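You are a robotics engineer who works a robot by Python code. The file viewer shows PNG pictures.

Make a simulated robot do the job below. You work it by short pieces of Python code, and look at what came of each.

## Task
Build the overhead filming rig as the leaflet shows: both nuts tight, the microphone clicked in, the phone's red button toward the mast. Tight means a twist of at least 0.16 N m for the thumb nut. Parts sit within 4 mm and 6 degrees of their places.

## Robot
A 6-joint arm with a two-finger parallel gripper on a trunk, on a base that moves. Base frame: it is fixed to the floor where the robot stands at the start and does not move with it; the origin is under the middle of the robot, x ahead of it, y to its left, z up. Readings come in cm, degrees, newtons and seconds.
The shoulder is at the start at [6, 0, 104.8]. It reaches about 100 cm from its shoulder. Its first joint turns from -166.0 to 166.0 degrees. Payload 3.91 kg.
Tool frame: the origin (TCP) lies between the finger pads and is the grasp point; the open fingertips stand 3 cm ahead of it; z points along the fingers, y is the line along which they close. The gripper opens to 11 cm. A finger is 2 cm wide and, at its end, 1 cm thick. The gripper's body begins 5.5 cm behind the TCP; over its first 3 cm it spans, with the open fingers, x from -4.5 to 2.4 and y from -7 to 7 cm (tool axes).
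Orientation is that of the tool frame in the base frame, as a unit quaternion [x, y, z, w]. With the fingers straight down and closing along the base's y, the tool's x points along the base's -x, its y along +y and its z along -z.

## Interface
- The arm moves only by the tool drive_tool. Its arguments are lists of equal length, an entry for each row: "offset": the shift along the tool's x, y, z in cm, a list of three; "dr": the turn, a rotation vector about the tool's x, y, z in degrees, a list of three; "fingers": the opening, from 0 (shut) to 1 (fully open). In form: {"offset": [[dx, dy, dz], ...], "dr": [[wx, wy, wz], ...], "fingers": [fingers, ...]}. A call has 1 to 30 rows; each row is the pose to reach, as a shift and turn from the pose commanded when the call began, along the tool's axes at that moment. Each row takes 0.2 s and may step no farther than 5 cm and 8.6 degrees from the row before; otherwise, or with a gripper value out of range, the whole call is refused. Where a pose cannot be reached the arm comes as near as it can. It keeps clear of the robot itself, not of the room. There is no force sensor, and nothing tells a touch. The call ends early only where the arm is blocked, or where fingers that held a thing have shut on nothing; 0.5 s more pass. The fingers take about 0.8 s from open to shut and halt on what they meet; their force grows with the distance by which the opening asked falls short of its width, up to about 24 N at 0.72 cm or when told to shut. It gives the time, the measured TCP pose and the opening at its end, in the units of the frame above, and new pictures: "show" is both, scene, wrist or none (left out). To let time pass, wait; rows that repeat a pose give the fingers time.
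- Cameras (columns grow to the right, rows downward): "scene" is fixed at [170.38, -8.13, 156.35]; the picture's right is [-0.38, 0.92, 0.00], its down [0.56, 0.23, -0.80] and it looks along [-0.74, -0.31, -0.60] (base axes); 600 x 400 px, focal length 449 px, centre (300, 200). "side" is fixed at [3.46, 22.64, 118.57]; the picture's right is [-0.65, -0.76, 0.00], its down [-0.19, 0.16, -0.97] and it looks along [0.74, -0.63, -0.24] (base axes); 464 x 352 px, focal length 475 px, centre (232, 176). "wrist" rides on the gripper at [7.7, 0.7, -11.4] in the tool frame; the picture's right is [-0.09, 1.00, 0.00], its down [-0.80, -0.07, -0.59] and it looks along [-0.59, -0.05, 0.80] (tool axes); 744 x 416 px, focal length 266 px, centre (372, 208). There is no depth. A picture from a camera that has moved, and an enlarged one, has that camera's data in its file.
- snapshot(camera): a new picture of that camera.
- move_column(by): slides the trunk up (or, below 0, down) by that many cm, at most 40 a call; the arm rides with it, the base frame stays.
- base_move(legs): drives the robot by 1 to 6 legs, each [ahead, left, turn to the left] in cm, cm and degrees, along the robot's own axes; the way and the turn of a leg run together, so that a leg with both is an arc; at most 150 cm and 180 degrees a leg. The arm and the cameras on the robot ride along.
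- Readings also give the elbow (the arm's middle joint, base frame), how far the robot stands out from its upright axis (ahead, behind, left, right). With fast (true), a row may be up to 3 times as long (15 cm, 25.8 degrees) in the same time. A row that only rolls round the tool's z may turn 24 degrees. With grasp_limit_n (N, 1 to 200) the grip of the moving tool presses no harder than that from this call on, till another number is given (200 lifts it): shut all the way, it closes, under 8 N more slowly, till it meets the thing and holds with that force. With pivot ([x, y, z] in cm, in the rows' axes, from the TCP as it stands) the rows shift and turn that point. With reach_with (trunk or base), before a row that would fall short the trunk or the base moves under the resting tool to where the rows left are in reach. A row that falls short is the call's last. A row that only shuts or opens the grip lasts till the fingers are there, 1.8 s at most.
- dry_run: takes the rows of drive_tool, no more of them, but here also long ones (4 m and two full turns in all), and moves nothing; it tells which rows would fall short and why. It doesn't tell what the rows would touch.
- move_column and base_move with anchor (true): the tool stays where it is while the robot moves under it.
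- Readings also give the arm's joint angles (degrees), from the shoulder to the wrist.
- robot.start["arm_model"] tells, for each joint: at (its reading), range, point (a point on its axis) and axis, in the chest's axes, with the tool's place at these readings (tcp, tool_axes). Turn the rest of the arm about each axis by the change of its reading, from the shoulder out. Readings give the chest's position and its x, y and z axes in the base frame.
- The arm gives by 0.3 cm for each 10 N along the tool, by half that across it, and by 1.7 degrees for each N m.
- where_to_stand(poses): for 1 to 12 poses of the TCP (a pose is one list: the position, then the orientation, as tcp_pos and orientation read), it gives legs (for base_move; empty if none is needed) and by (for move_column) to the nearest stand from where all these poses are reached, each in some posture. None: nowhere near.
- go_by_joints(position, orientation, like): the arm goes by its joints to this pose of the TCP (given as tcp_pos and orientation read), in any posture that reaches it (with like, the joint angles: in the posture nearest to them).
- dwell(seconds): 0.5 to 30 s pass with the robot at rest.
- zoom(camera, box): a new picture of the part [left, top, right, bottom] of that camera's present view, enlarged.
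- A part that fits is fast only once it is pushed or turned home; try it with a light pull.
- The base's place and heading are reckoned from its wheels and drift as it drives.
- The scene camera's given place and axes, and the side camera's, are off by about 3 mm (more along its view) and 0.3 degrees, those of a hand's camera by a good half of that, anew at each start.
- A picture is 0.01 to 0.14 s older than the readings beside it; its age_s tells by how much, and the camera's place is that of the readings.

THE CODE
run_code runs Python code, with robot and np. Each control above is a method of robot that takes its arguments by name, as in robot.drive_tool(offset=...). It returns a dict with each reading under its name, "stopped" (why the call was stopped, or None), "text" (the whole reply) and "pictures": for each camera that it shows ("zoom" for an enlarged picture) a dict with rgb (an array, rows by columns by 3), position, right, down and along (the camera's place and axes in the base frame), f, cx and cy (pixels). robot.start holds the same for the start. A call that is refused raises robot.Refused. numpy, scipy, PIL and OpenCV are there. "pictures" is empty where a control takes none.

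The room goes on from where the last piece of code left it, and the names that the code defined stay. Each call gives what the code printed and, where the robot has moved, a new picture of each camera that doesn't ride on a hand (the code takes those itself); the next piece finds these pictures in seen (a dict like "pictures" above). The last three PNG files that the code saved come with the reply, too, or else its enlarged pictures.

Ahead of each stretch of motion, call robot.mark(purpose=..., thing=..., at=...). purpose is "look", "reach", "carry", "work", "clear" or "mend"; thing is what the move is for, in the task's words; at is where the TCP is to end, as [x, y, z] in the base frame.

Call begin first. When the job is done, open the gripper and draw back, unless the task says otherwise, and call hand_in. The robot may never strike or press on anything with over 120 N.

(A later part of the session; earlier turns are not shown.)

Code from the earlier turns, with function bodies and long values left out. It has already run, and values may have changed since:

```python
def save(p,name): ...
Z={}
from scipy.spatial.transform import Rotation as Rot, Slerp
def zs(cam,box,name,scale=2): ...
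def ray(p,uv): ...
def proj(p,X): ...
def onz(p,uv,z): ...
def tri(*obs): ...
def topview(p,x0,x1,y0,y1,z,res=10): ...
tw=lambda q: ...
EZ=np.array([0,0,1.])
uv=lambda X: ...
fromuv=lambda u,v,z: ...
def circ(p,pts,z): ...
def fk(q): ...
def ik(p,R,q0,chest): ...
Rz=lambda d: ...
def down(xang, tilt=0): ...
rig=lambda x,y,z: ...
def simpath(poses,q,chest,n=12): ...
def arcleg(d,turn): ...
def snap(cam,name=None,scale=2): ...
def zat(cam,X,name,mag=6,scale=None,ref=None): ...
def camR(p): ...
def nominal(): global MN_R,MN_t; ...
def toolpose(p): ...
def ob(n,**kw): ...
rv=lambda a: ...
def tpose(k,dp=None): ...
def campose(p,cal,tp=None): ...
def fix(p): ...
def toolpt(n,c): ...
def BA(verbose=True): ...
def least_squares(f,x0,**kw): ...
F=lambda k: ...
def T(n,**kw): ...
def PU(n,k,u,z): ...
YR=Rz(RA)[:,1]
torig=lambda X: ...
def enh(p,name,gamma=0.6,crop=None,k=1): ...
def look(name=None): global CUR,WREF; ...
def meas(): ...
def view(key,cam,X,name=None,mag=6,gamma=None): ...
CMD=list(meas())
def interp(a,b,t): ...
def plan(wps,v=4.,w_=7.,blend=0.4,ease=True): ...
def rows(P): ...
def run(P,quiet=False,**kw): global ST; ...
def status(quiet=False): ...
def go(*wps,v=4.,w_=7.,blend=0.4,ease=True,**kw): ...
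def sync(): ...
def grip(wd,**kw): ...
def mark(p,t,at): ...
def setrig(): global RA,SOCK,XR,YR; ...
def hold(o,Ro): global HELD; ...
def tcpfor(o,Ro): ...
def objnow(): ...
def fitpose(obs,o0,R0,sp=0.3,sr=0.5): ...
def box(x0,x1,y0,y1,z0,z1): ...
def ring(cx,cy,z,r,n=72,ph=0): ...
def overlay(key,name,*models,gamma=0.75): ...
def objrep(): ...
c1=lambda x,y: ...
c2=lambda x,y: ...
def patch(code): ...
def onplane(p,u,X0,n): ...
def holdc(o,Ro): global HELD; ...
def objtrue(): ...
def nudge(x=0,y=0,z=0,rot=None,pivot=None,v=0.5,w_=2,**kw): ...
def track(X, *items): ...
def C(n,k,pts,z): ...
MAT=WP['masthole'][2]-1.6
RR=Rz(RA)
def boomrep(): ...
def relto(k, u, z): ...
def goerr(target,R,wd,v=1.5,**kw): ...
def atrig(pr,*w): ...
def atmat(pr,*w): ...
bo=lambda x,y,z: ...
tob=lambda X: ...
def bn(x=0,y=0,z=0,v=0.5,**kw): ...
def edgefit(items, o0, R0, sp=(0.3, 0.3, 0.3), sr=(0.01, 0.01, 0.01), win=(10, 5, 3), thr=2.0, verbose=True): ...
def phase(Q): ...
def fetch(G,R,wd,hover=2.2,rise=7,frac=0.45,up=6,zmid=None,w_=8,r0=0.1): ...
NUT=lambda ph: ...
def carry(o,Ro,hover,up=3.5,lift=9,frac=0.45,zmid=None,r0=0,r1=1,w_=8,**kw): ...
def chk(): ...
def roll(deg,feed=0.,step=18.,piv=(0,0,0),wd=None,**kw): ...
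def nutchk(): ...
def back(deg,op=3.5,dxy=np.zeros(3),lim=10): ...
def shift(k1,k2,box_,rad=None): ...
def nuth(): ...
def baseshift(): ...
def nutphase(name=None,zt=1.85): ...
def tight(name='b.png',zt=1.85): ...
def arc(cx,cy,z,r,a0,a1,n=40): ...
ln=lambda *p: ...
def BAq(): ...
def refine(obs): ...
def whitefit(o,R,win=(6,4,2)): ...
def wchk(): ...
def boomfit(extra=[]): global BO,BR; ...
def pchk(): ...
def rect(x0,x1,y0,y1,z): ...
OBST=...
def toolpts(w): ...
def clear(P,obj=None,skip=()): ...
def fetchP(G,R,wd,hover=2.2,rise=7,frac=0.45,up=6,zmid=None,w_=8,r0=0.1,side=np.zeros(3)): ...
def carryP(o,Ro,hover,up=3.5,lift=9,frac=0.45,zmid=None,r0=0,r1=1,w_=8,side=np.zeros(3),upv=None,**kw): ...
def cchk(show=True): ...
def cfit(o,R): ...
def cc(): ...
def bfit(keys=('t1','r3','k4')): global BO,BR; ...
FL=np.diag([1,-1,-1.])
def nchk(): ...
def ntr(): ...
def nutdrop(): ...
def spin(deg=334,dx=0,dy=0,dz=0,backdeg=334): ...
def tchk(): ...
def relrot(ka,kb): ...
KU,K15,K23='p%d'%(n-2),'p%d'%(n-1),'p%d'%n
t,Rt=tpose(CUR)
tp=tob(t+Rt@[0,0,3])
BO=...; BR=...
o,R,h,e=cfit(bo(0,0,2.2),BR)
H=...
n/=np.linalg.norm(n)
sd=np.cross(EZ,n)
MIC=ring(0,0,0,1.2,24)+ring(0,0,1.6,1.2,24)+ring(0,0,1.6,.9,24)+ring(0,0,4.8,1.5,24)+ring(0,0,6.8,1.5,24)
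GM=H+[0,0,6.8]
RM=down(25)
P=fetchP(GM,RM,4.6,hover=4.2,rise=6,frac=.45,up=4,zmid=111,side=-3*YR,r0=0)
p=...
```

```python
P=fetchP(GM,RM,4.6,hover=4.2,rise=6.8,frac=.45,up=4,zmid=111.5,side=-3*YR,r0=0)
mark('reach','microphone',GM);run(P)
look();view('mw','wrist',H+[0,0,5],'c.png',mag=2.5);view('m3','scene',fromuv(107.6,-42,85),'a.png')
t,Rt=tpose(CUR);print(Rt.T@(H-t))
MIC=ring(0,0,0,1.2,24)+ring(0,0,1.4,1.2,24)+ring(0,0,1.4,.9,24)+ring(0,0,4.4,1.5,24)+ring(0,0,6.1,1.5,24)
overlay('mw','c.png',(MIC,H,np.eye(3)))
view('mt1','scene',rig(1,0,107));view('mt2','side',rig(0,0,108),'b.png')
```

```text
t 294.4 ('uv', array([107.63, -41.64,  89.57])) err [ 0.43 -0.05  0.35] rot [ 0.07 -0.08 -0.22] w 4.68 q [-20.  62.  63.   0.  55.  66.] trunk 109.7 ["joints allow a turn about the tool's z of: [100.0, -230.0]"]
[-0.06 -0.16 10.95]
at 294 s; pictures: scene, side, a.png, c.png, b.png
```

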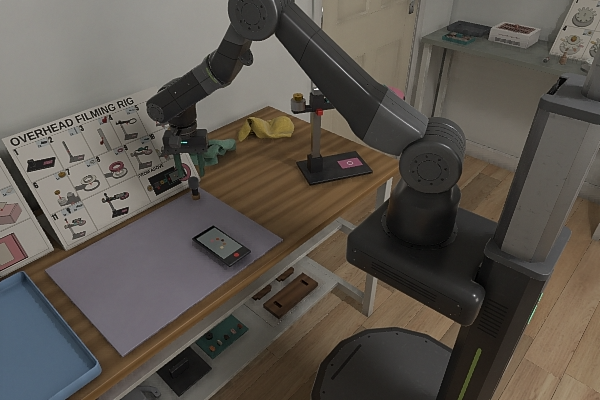

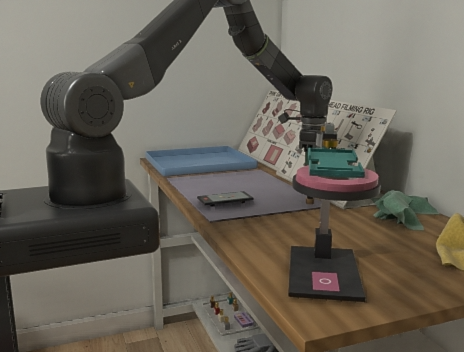

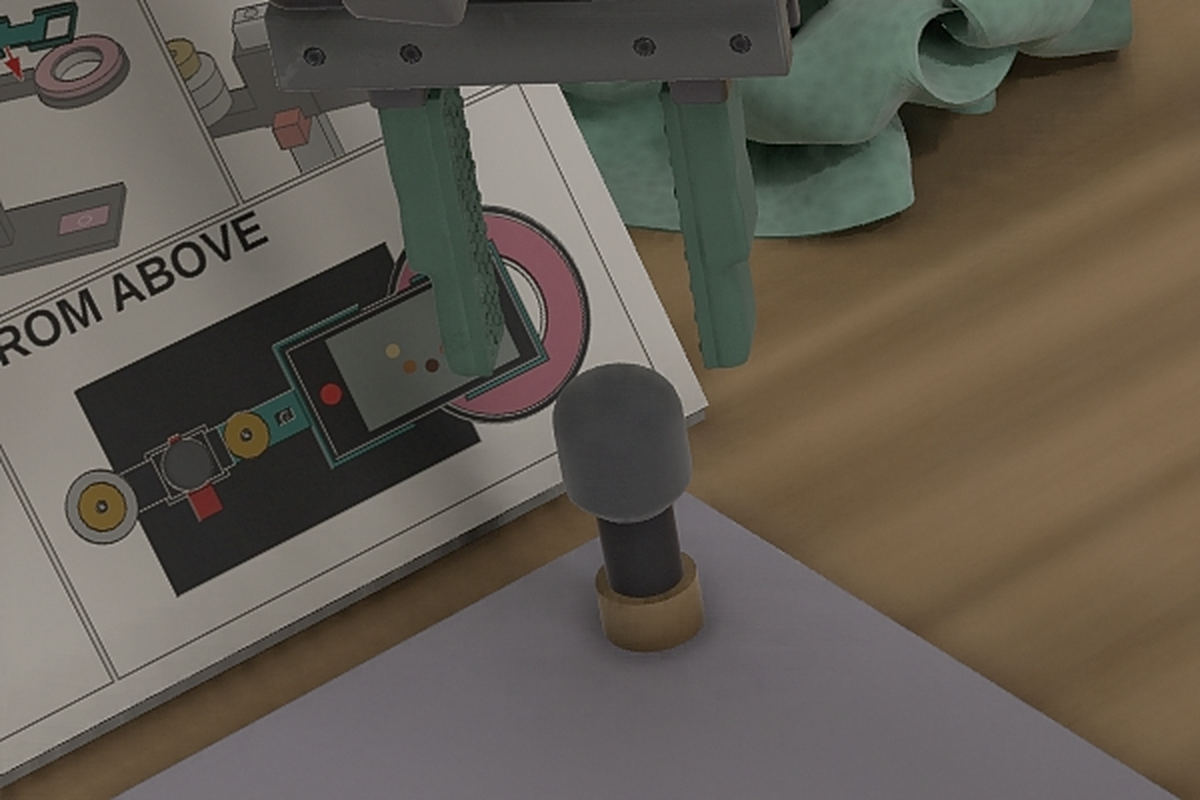

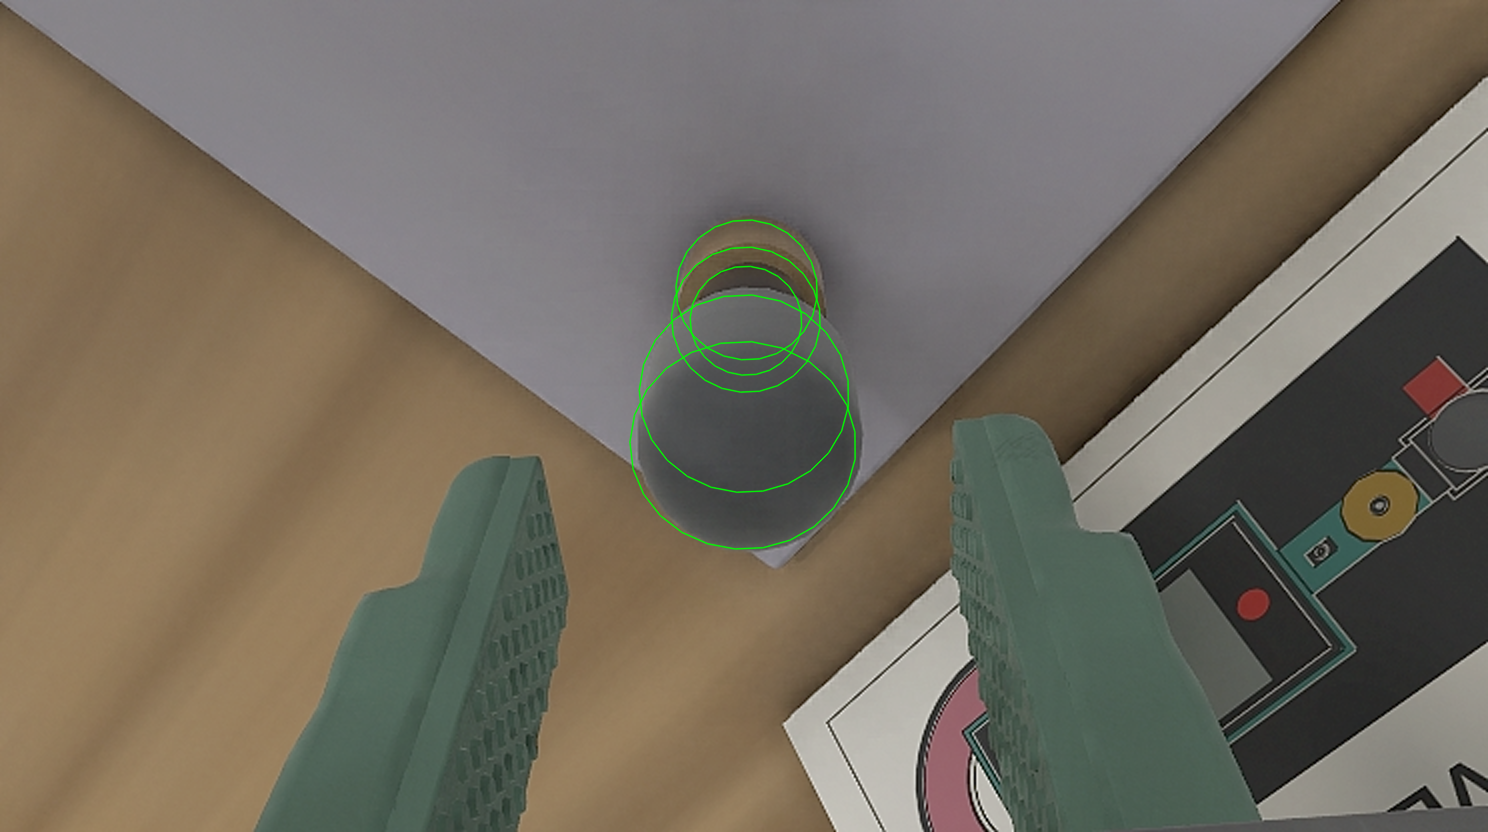

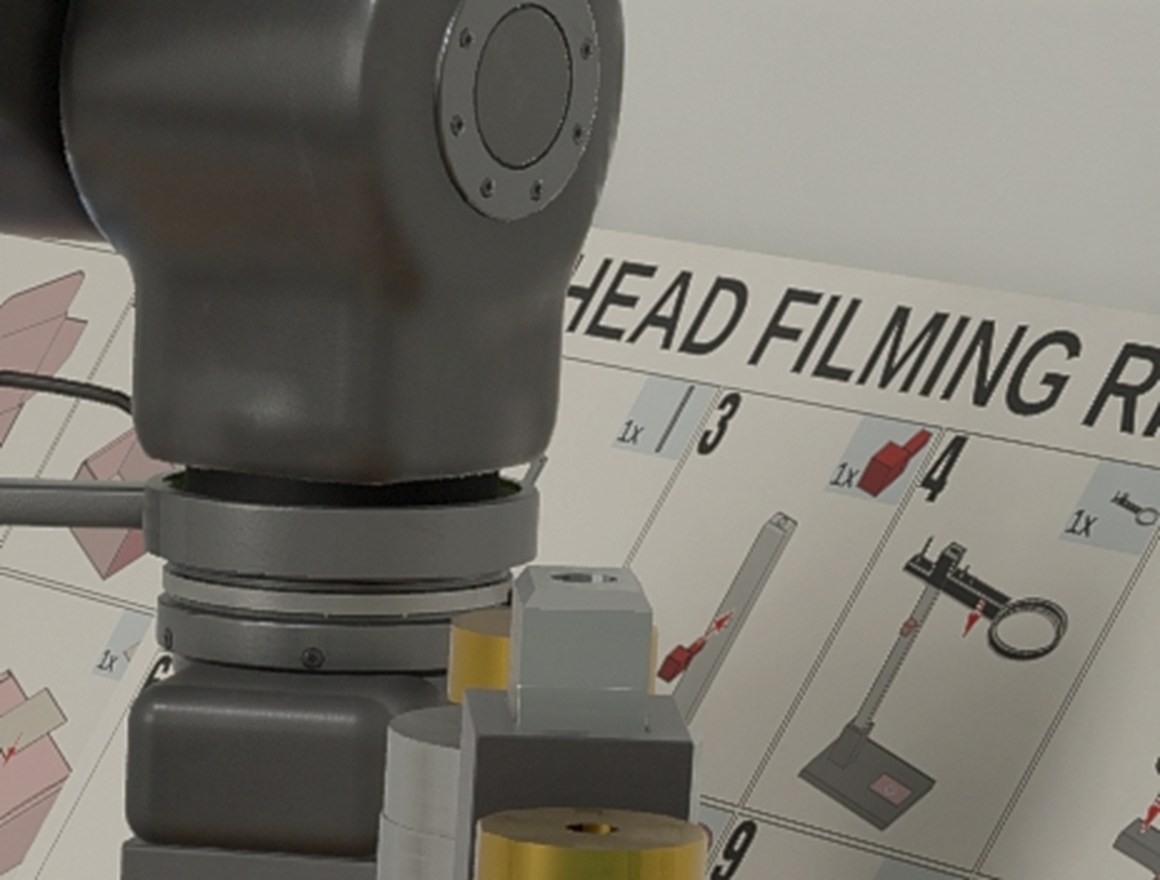

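```python
go((CMD[0]+Rt@[0,-.05,0]+[0,0,-4.25],CMD[1],4.1),v=1.8)
grip(0)
look();view('mw','wrist',H+[0,0,5],'c.png',mag=2.5);view('m4','scene',fromuv(107.6,-42,85),'a.png');view('m5','side',fromuv(107.6,-42,83),'b.png')
t,Rt=tpose(CUR);print(Rt.T@(H-t),Rot.from_matrix(RM.T@Rt).as_rotvec(degrees=True))
overlay('mw','c.png',(MIC,t+Rt@[0,0,(Rt.T@(H-t))[2]],Rt@FL));print(shift('m3','m4',(600,590,705,655),20),shift('m3','m4',(590,500,690,590),20))
```

```text
t 296.6 ('uv', array([107.27, -41.56,  85.18])) err [ 0.1  -0.    0.21] rot [ 0.31  0.23 -0.14] w 4.07 q [-20.  66.  63.   0.  52.  66.] trunk 109.7 ["joints allow a turn about the tool's z of: [100.0, -230.0]"]
t 297.4 ('uv', array([107.36, -41.44,  85.21])) err [0.2  0.12 0.23] rot [ 0.16 -0.03 -0.03] w 2.86 q [-20.  66.  63.   0.  52.  66.] trunk 109.7 ["joints allow a turn about the tool's z of: [100.0, -230.0]"]
[-0.03  0.19  6.58] [-0.01  0.03 -0.12]
(array([0.73, 0.3 ]), 0.98) (array([ 3.1 , -1.34]), 0.95)
at 297 s; pictures: scene, side, a.png, b.png, c.png
```

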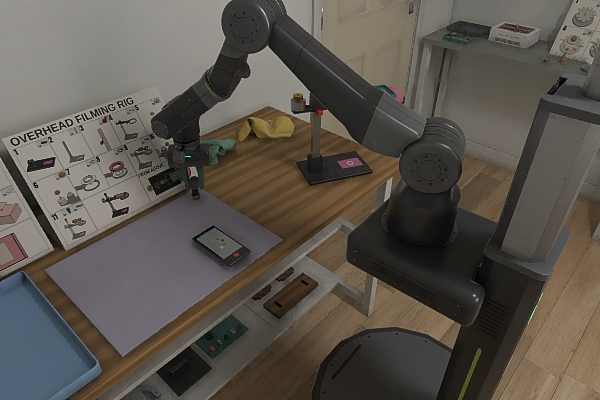

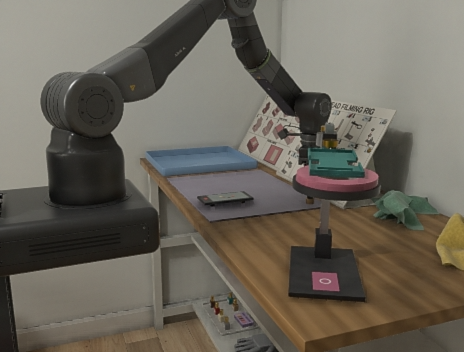

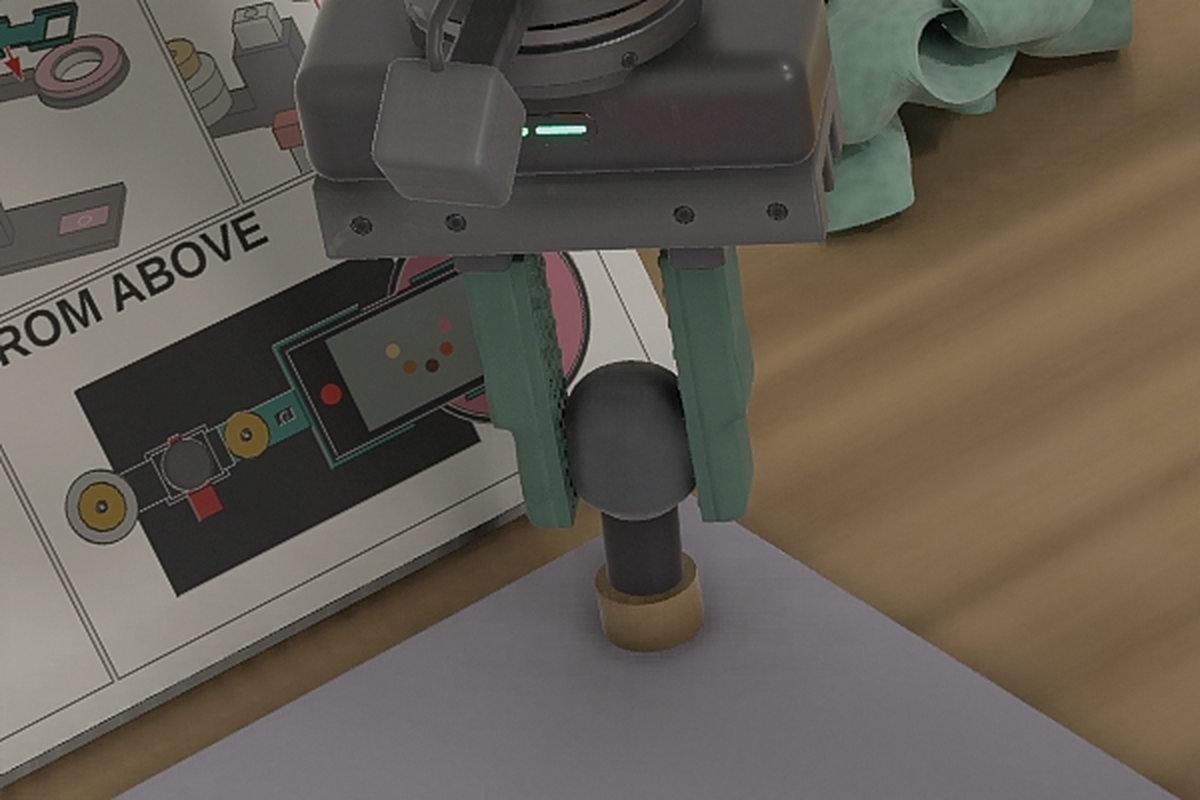

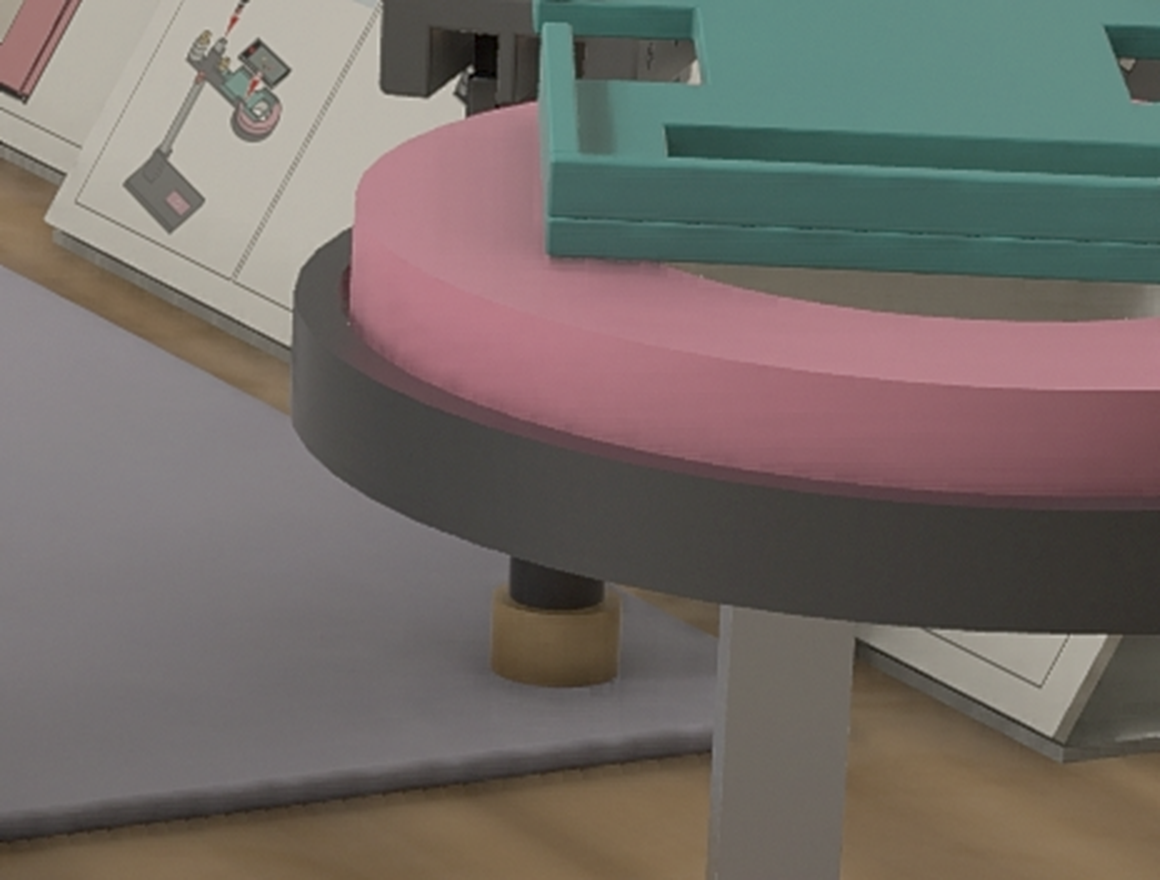

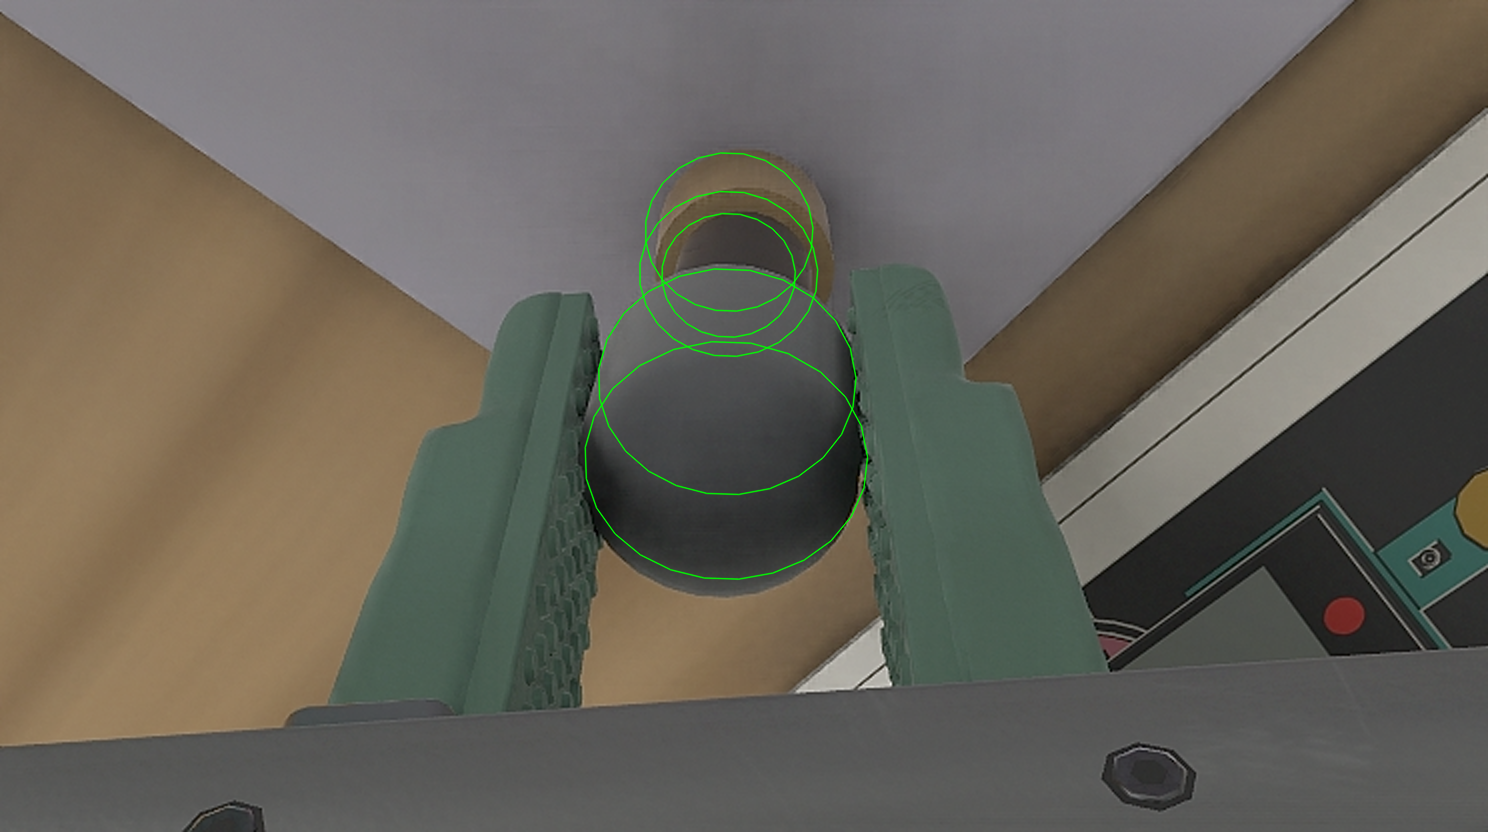

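```python
MT=T('mast hole',mt2=(584,577.5),t1=(277,315))
RM2=down(-10)
mark('carry','microphone',MT+[0,0,5.2])
p0=CMD[0].copy()
go((p0+Rt@[0,.17,0]+[0,0,.15],),(p0+Rt@[0,.17,0]+[0,0,2.2],),v=.6)
look();view('mw','wrist',H+[0,0,7],'c.png',mag=2.5);view('m4','scene',fromuv(107.6,-42,85),'a.png');view('m5','side',fromuv(107.6,-42,83),'b.png')
print(shift('m3','m4',(600,605,705,655),20))
```

```text
mast hole xyz [ 60.49 -49.18 106.27] uv [ 73.86 -24.96 106.27] rig [  0.24   0.12 106.27] [0.02 0.02]
t 298.9 ('uv', array([107.43, -41.53,  87.4 ])) err [0.15 0.15 0.23] rot [ 0.14 -0.01 -0.06] w 2.86 q [-20.  64.  62.   0.  54.  66.] trunk 109.7 ["joints allow a turn about the tool's z of: [100.0, -230.0]"]
(array([-0.47,  0.14]), 0.97)
at 299 s; pictures: scene, side, c.png, a.png, b.png
```

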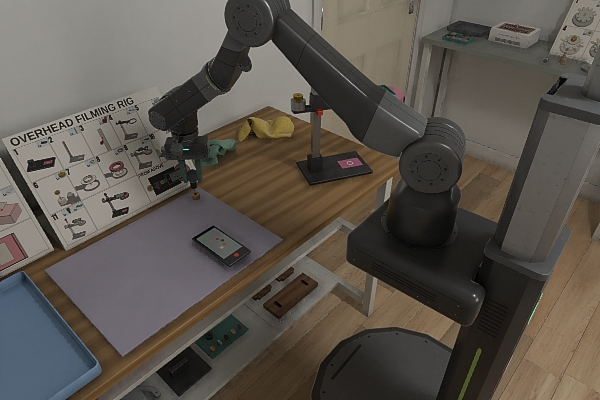

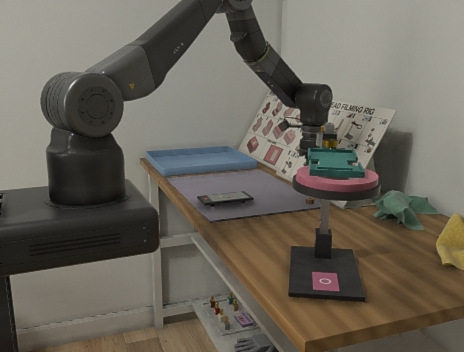

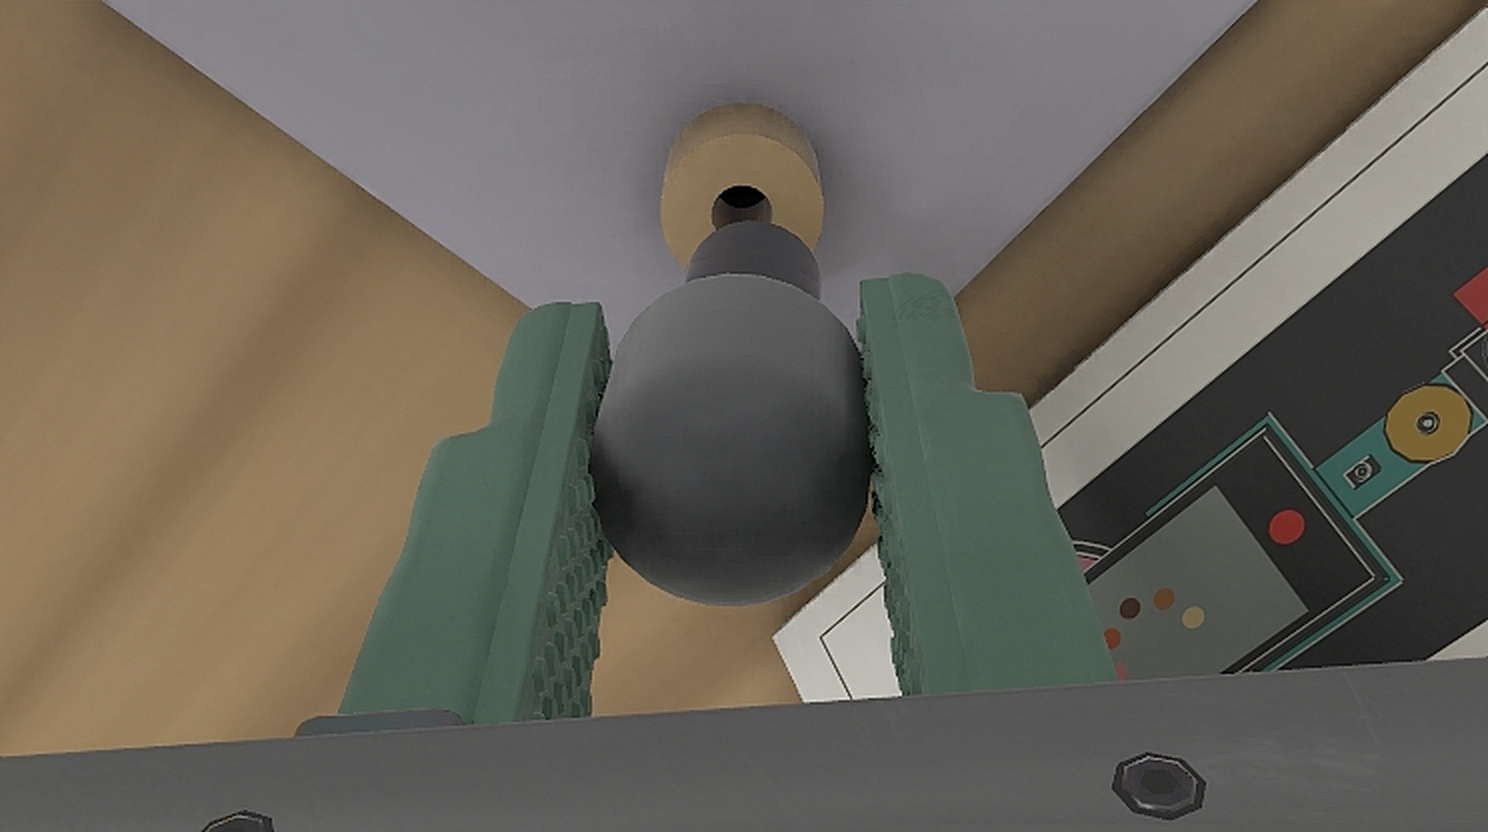

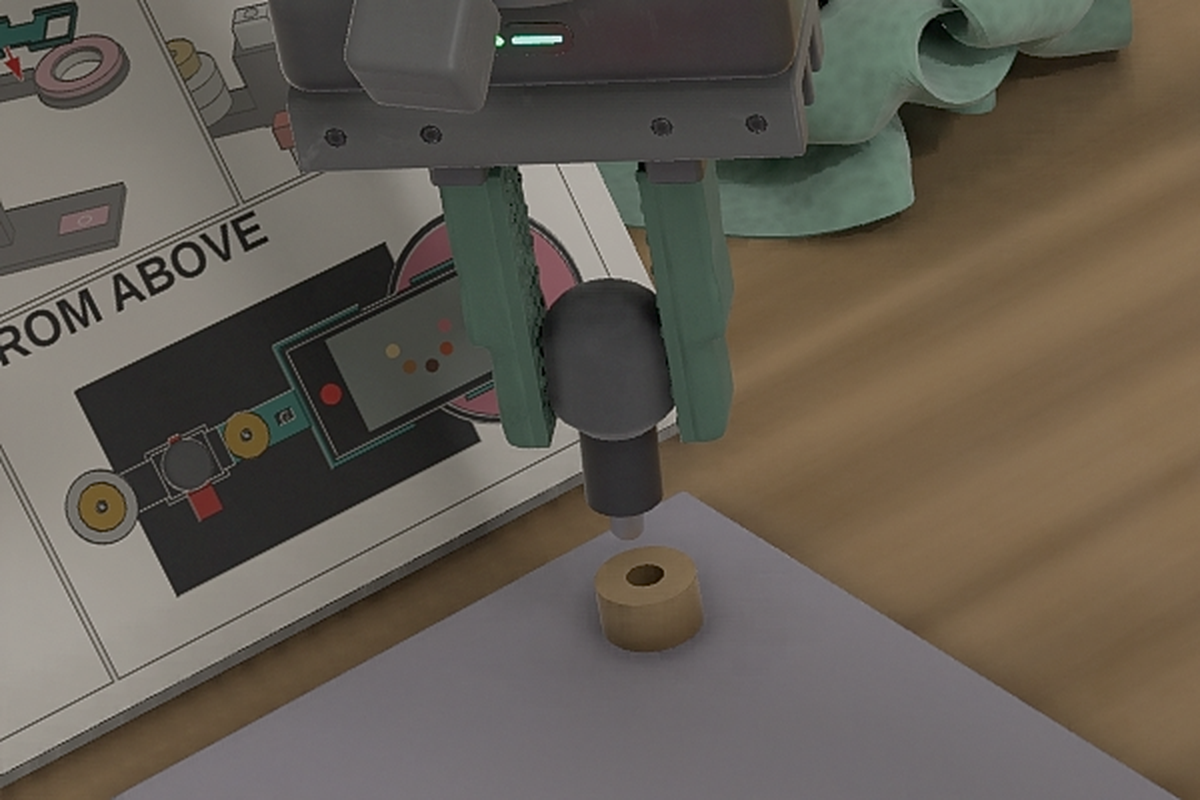

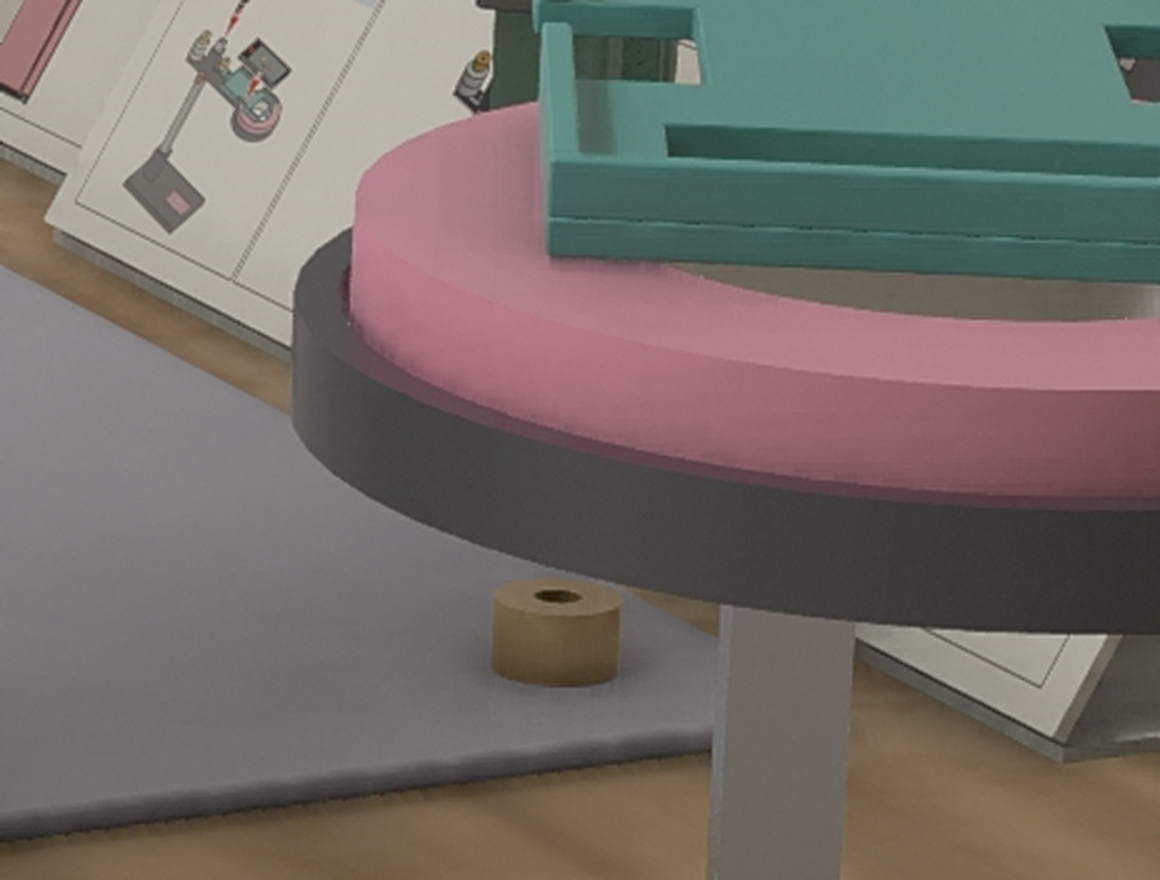

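```python
t,Rt=tpose(CUR)
o,_=edgefit([('mw',arc(0,0,0,.9,-85,85))],t+Rt@[0,.22,5.18],Rt@FL,sp=(.2,.2,.005),win=(8,4));s=Rt.T@(o-t);print('shoulder in tool',s)
ax=np.array([0,0,1.35])-s*[0,1,1];ax/=np.linalg.norm(ax);xx=np.array([1.,0,0]);HELD=(s,np.c_[xx,np.cross(ax,xx),ax]);print(np.degrees(np.arcsin(ax[1])))
MAX=MT-rig(0,0,80);MAX/=np.linalg.norm(MAX)
def withz(R,z):
    v=np.cross(R[:,2],z);return rv(np.degrees(v))@R
RMO=withz(RM2@FL,MAX)
MP=np.array([(0,0,-1.0),(.4,0,-1),(-.4,0,-1),(0,.4,-1),(0,-.4,-1),(.9,0,0),(-.9,0,0),(0,.9,0),(0,-.9,0)])
del OBST['mic']
P=carryP(MT,RMO,2.2,up=3,lift=8,frac=.55,zmid=113.5,side=-1*YR)
print(len(P),clear(P[:-2],MP),clear(P,MP));assert 'every row' in robot.dry_run(**rows(P[:30]))['text']
assert min(v[0] for v in clear(P[:-2],MP).values())>2
run(P)
def mchk():
    look();view('mw','wrist',MT+[0,0,4],'c.png',mag=2.5);view('t1','scene',rig(1,0,107),'a.png');view('t2','side',rig(0,0,108),'b.png')
    o,R=objtrue();print('arm',RR.T@(o-MT),RR.T@(R[:,2]-MAX)*57.3);return o,R
o,R=mchk()
```

```text
edgefit n [39] inl 0.97 shift [0.015, 0.025, -0.0, -0.0, 0.0, -0.0]
shoulder in tool [0.02 0.2  5.18]
-2.9206665098671656
16 {'mast': (5.18, 14), 'rear': (4.03, 12), 'bar': (8.38, 14), 'stud': (7.06, 14), 'hoop': (17.32, 14), 'cradle': (11.04, 14), 'mtop': (3.59, 14)} {'mast': (2.66, 16), 'rear': (3.2, 16), 'bar': (5.37, 16), 'stud': (3.99, 16), 'hoop': (14.89, 16), 'cradle': (8.31, 16), 'mtop': (0.96, 16)}
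t 303.3 ('rig', array([  0.18,   0.12, 113.75])) err [-0.24 -0.31  0.3 ] rot [-0.31  0.12 -0.15] w 2.86 q [14. 27. 82. -0. 74. 68.] trunk 109.88 ["joints allow a turn about the tool's z of: [100.0, -240.0]"]
arm [-0.07 -0.09  2.3 ] [-0.03  0.    0.  ]
at 303 s; pictures: scene, side, c.png, a.png, b.png
```

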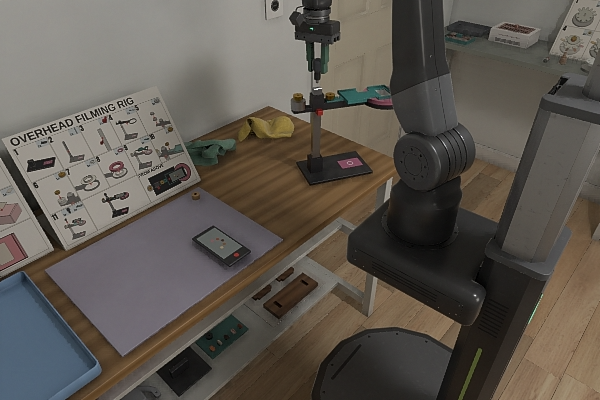

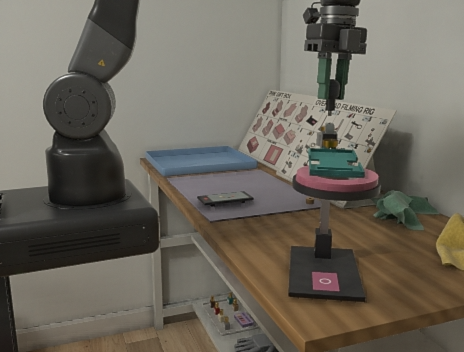

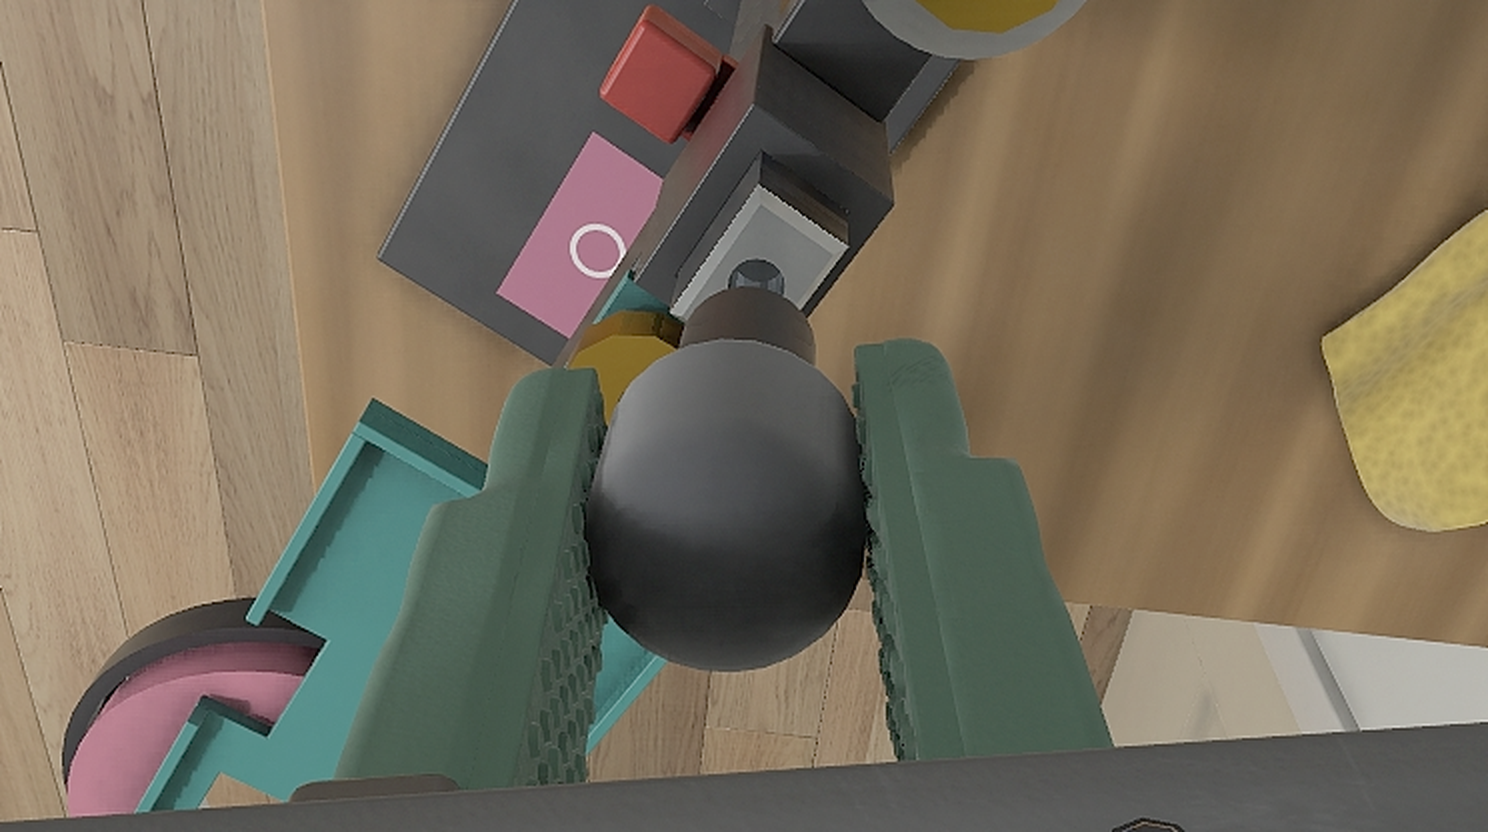

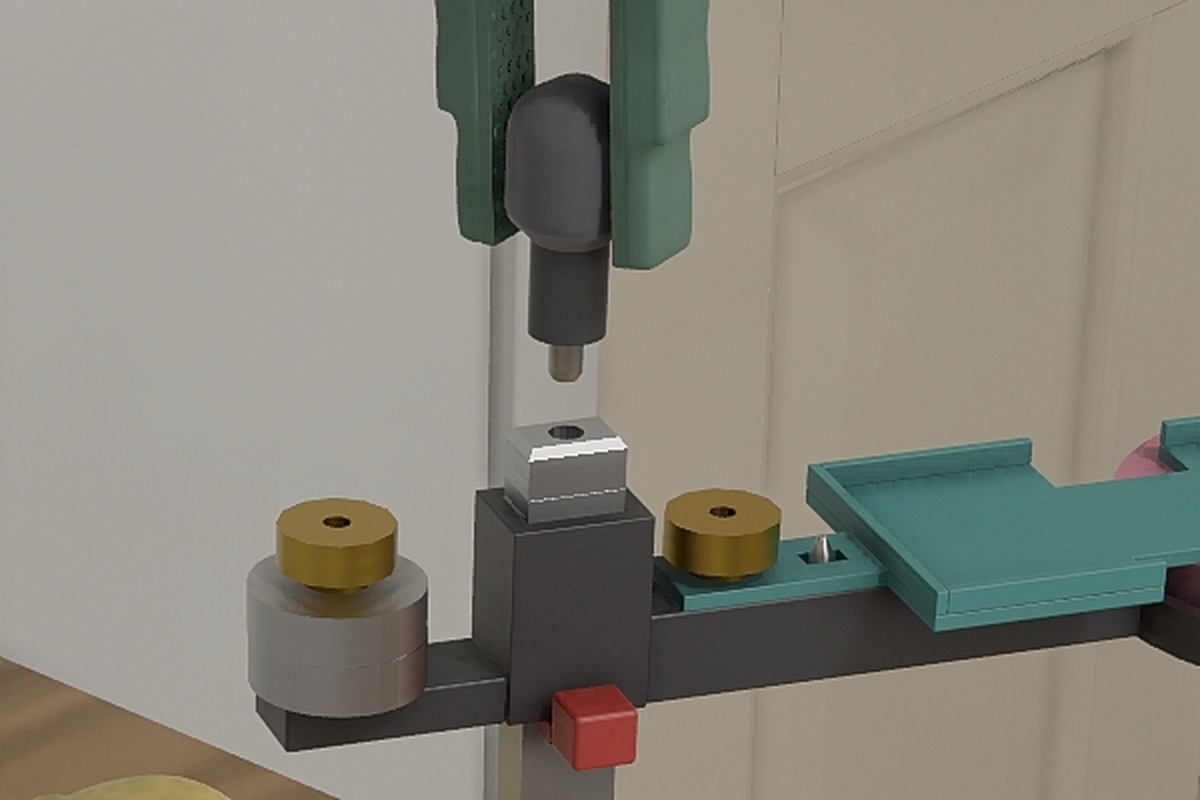

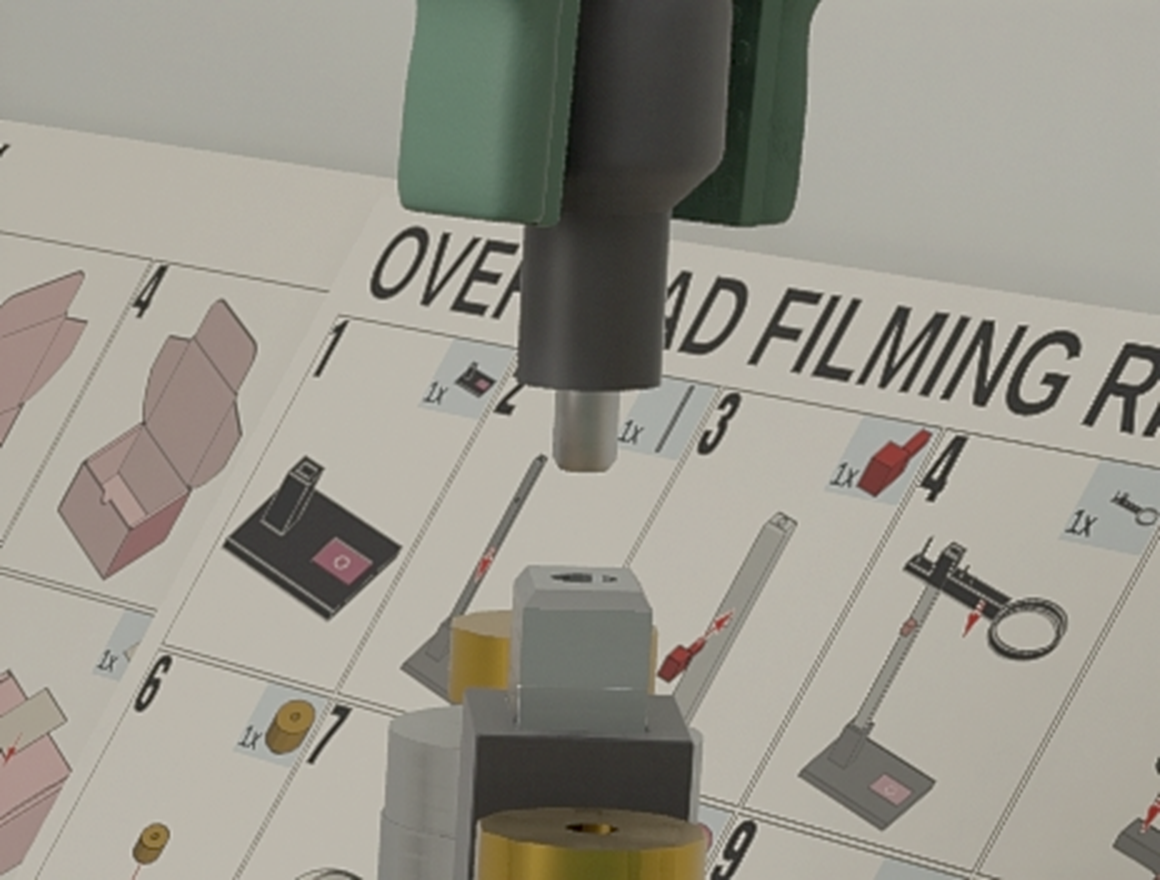

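```python
MT=T('mast hole',t2=(584.5,577.5),t1=(566,432.5))
def sil(key,o,R,r,z0,z1):
    v=R.T@(np.array(F(key)['position'])-o);v[2]=0;v/=np.linalg.norm(v);s=np.cross(EZ,v)*r
    return ln(s+[0,0,z0],s+[0,0,z1])+ln(-s+[0,0,z0],-s+[0,0,z1])
def front(key,o,R,r,z,a0=35,a1=80):
    v=R.T@(np.array(F(key)['position'])-o);a=np.degrees(np.arctan2(v[1],v[0]));return arc(0,0,z,r,a+a0,a+a1)+arc(0,0,z,r,a-a1,a-a0)
def mfit(o,R,plug=True):
    it=[(k,sil(k,o,R,.9,.1,1.9)+(sil(k,o,R,.4,-.8,-.45) if plug else [])+front(k,o,R,.9,0)) for k in('t1','t2')]
    o,R=edgefit(it,o,R,sr=(3,3,.01),win=(7,4,2))
    d=o-MT;h=d@MAX;print('shoulder off',RR.T@(d-h*MAX),'height %.3f'%h,'tip off',RR.T@(d-R[:,2]-(h-1)*MAX),'lean',RR.T@(R[:,2]-MAX)*57.3)
    overlay('t1','a.png',(it[0][1],o,R));overlay('t2','b.png',(it[1][1],o,R));return o,R
o,R=mfit(o,R);Z['mh1']=Z['t1'];Z['mh2']=Z['t2'];Z['mhw']=Z['mw']
```

```text
mast hole xyz [ 60.5  -49.21 106.28] uv [ 73.87 -24.98 106.28] rig [  0.21   0.13 106.28] [0. 0.]
edgefit n [106, 98] inl 0.98 shift [-0.008, -0.035, 0.18, -0.754, -0.279, 0.0]
shoulder off [-0.08 -0.08  0.  ] height 2.472 tip off [-0.1  -0.07  0.  ] lean [ 0.67 -0.4  -0.01]
at 303 s; pictures: a.png, b.png
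```

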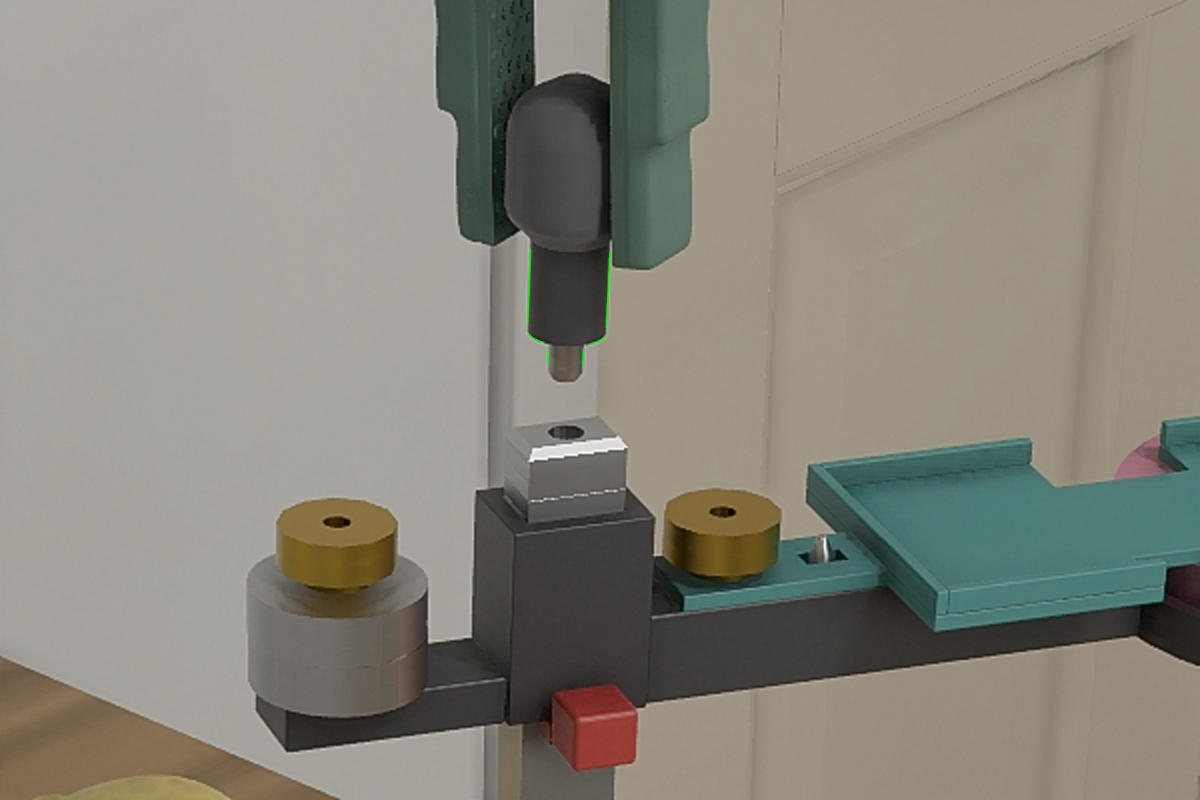

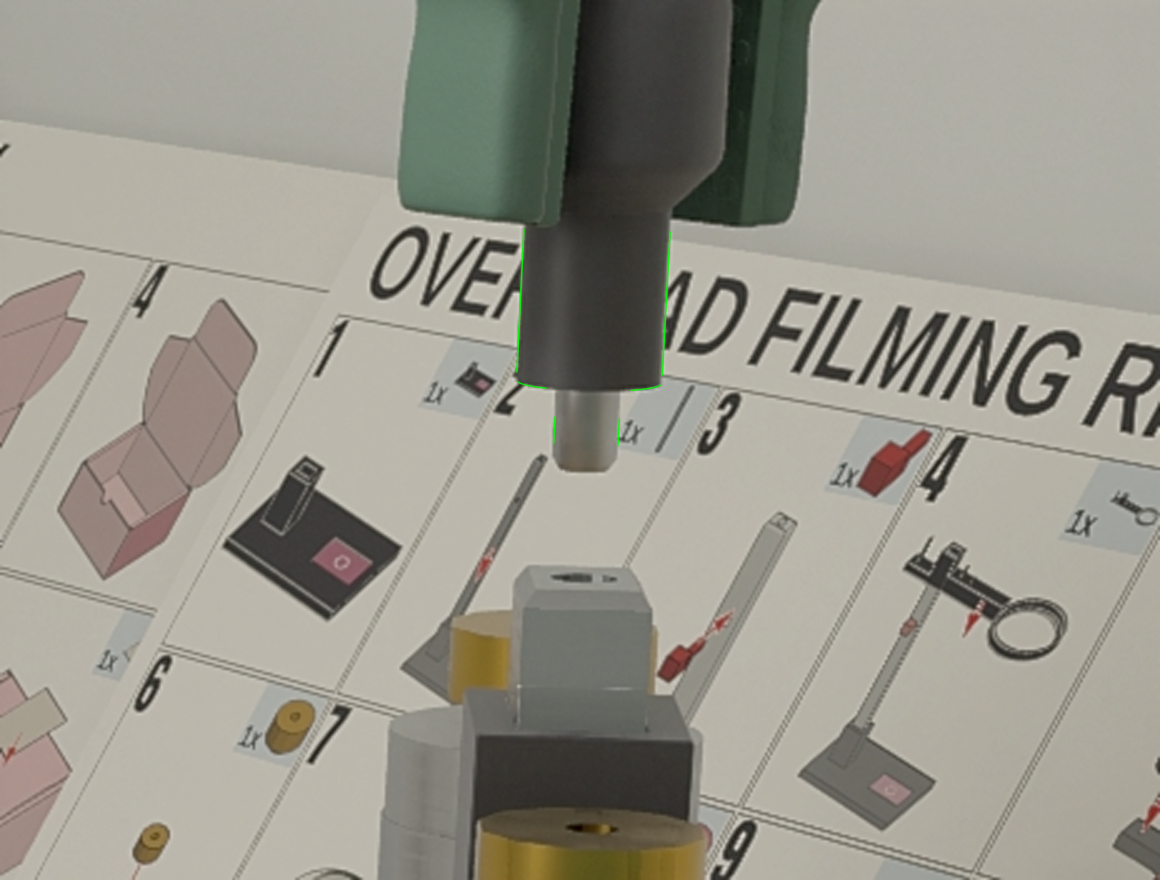

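```python
t,Rt=tpose(CUR);HELD=(Rt.T@(o-t),Rt.T@R)
nudge(.06,.04,-1.2,rot=(-.3,-.5,0),pivot=o-R[:,2],v=.4)
o,R=mchk();o,R=mfit(o,R)
```

```text
t 304.9 ('rig', array([  0.13,   0.29, 112.37])) err [-0.3  -0.2   0.12] rot [-0.21  0.19 -0.22] w 2.86 q [14. 28. 83. -1. 72. 68.] trunk 109.88 ["joints allow a turn about the tool's z of: [100.0, -240.0]"]
arm [-0.07  0.09  1.09] [ 0.23 -0.2  -0.  ]
edgefit n [106, 106] inl 1.00 shift [0.033, 0.109, 0.023, -0.123, -0.199, 0.0]
shoulder off [-0.04 -0.02  0.  ] height 1.112 tip off [-0.05 -0.02  0.  ] lean [ 0.46 -0.17 -0.01]
at 305 s; pictures: scene, side, c.png, a.png, b.png
```

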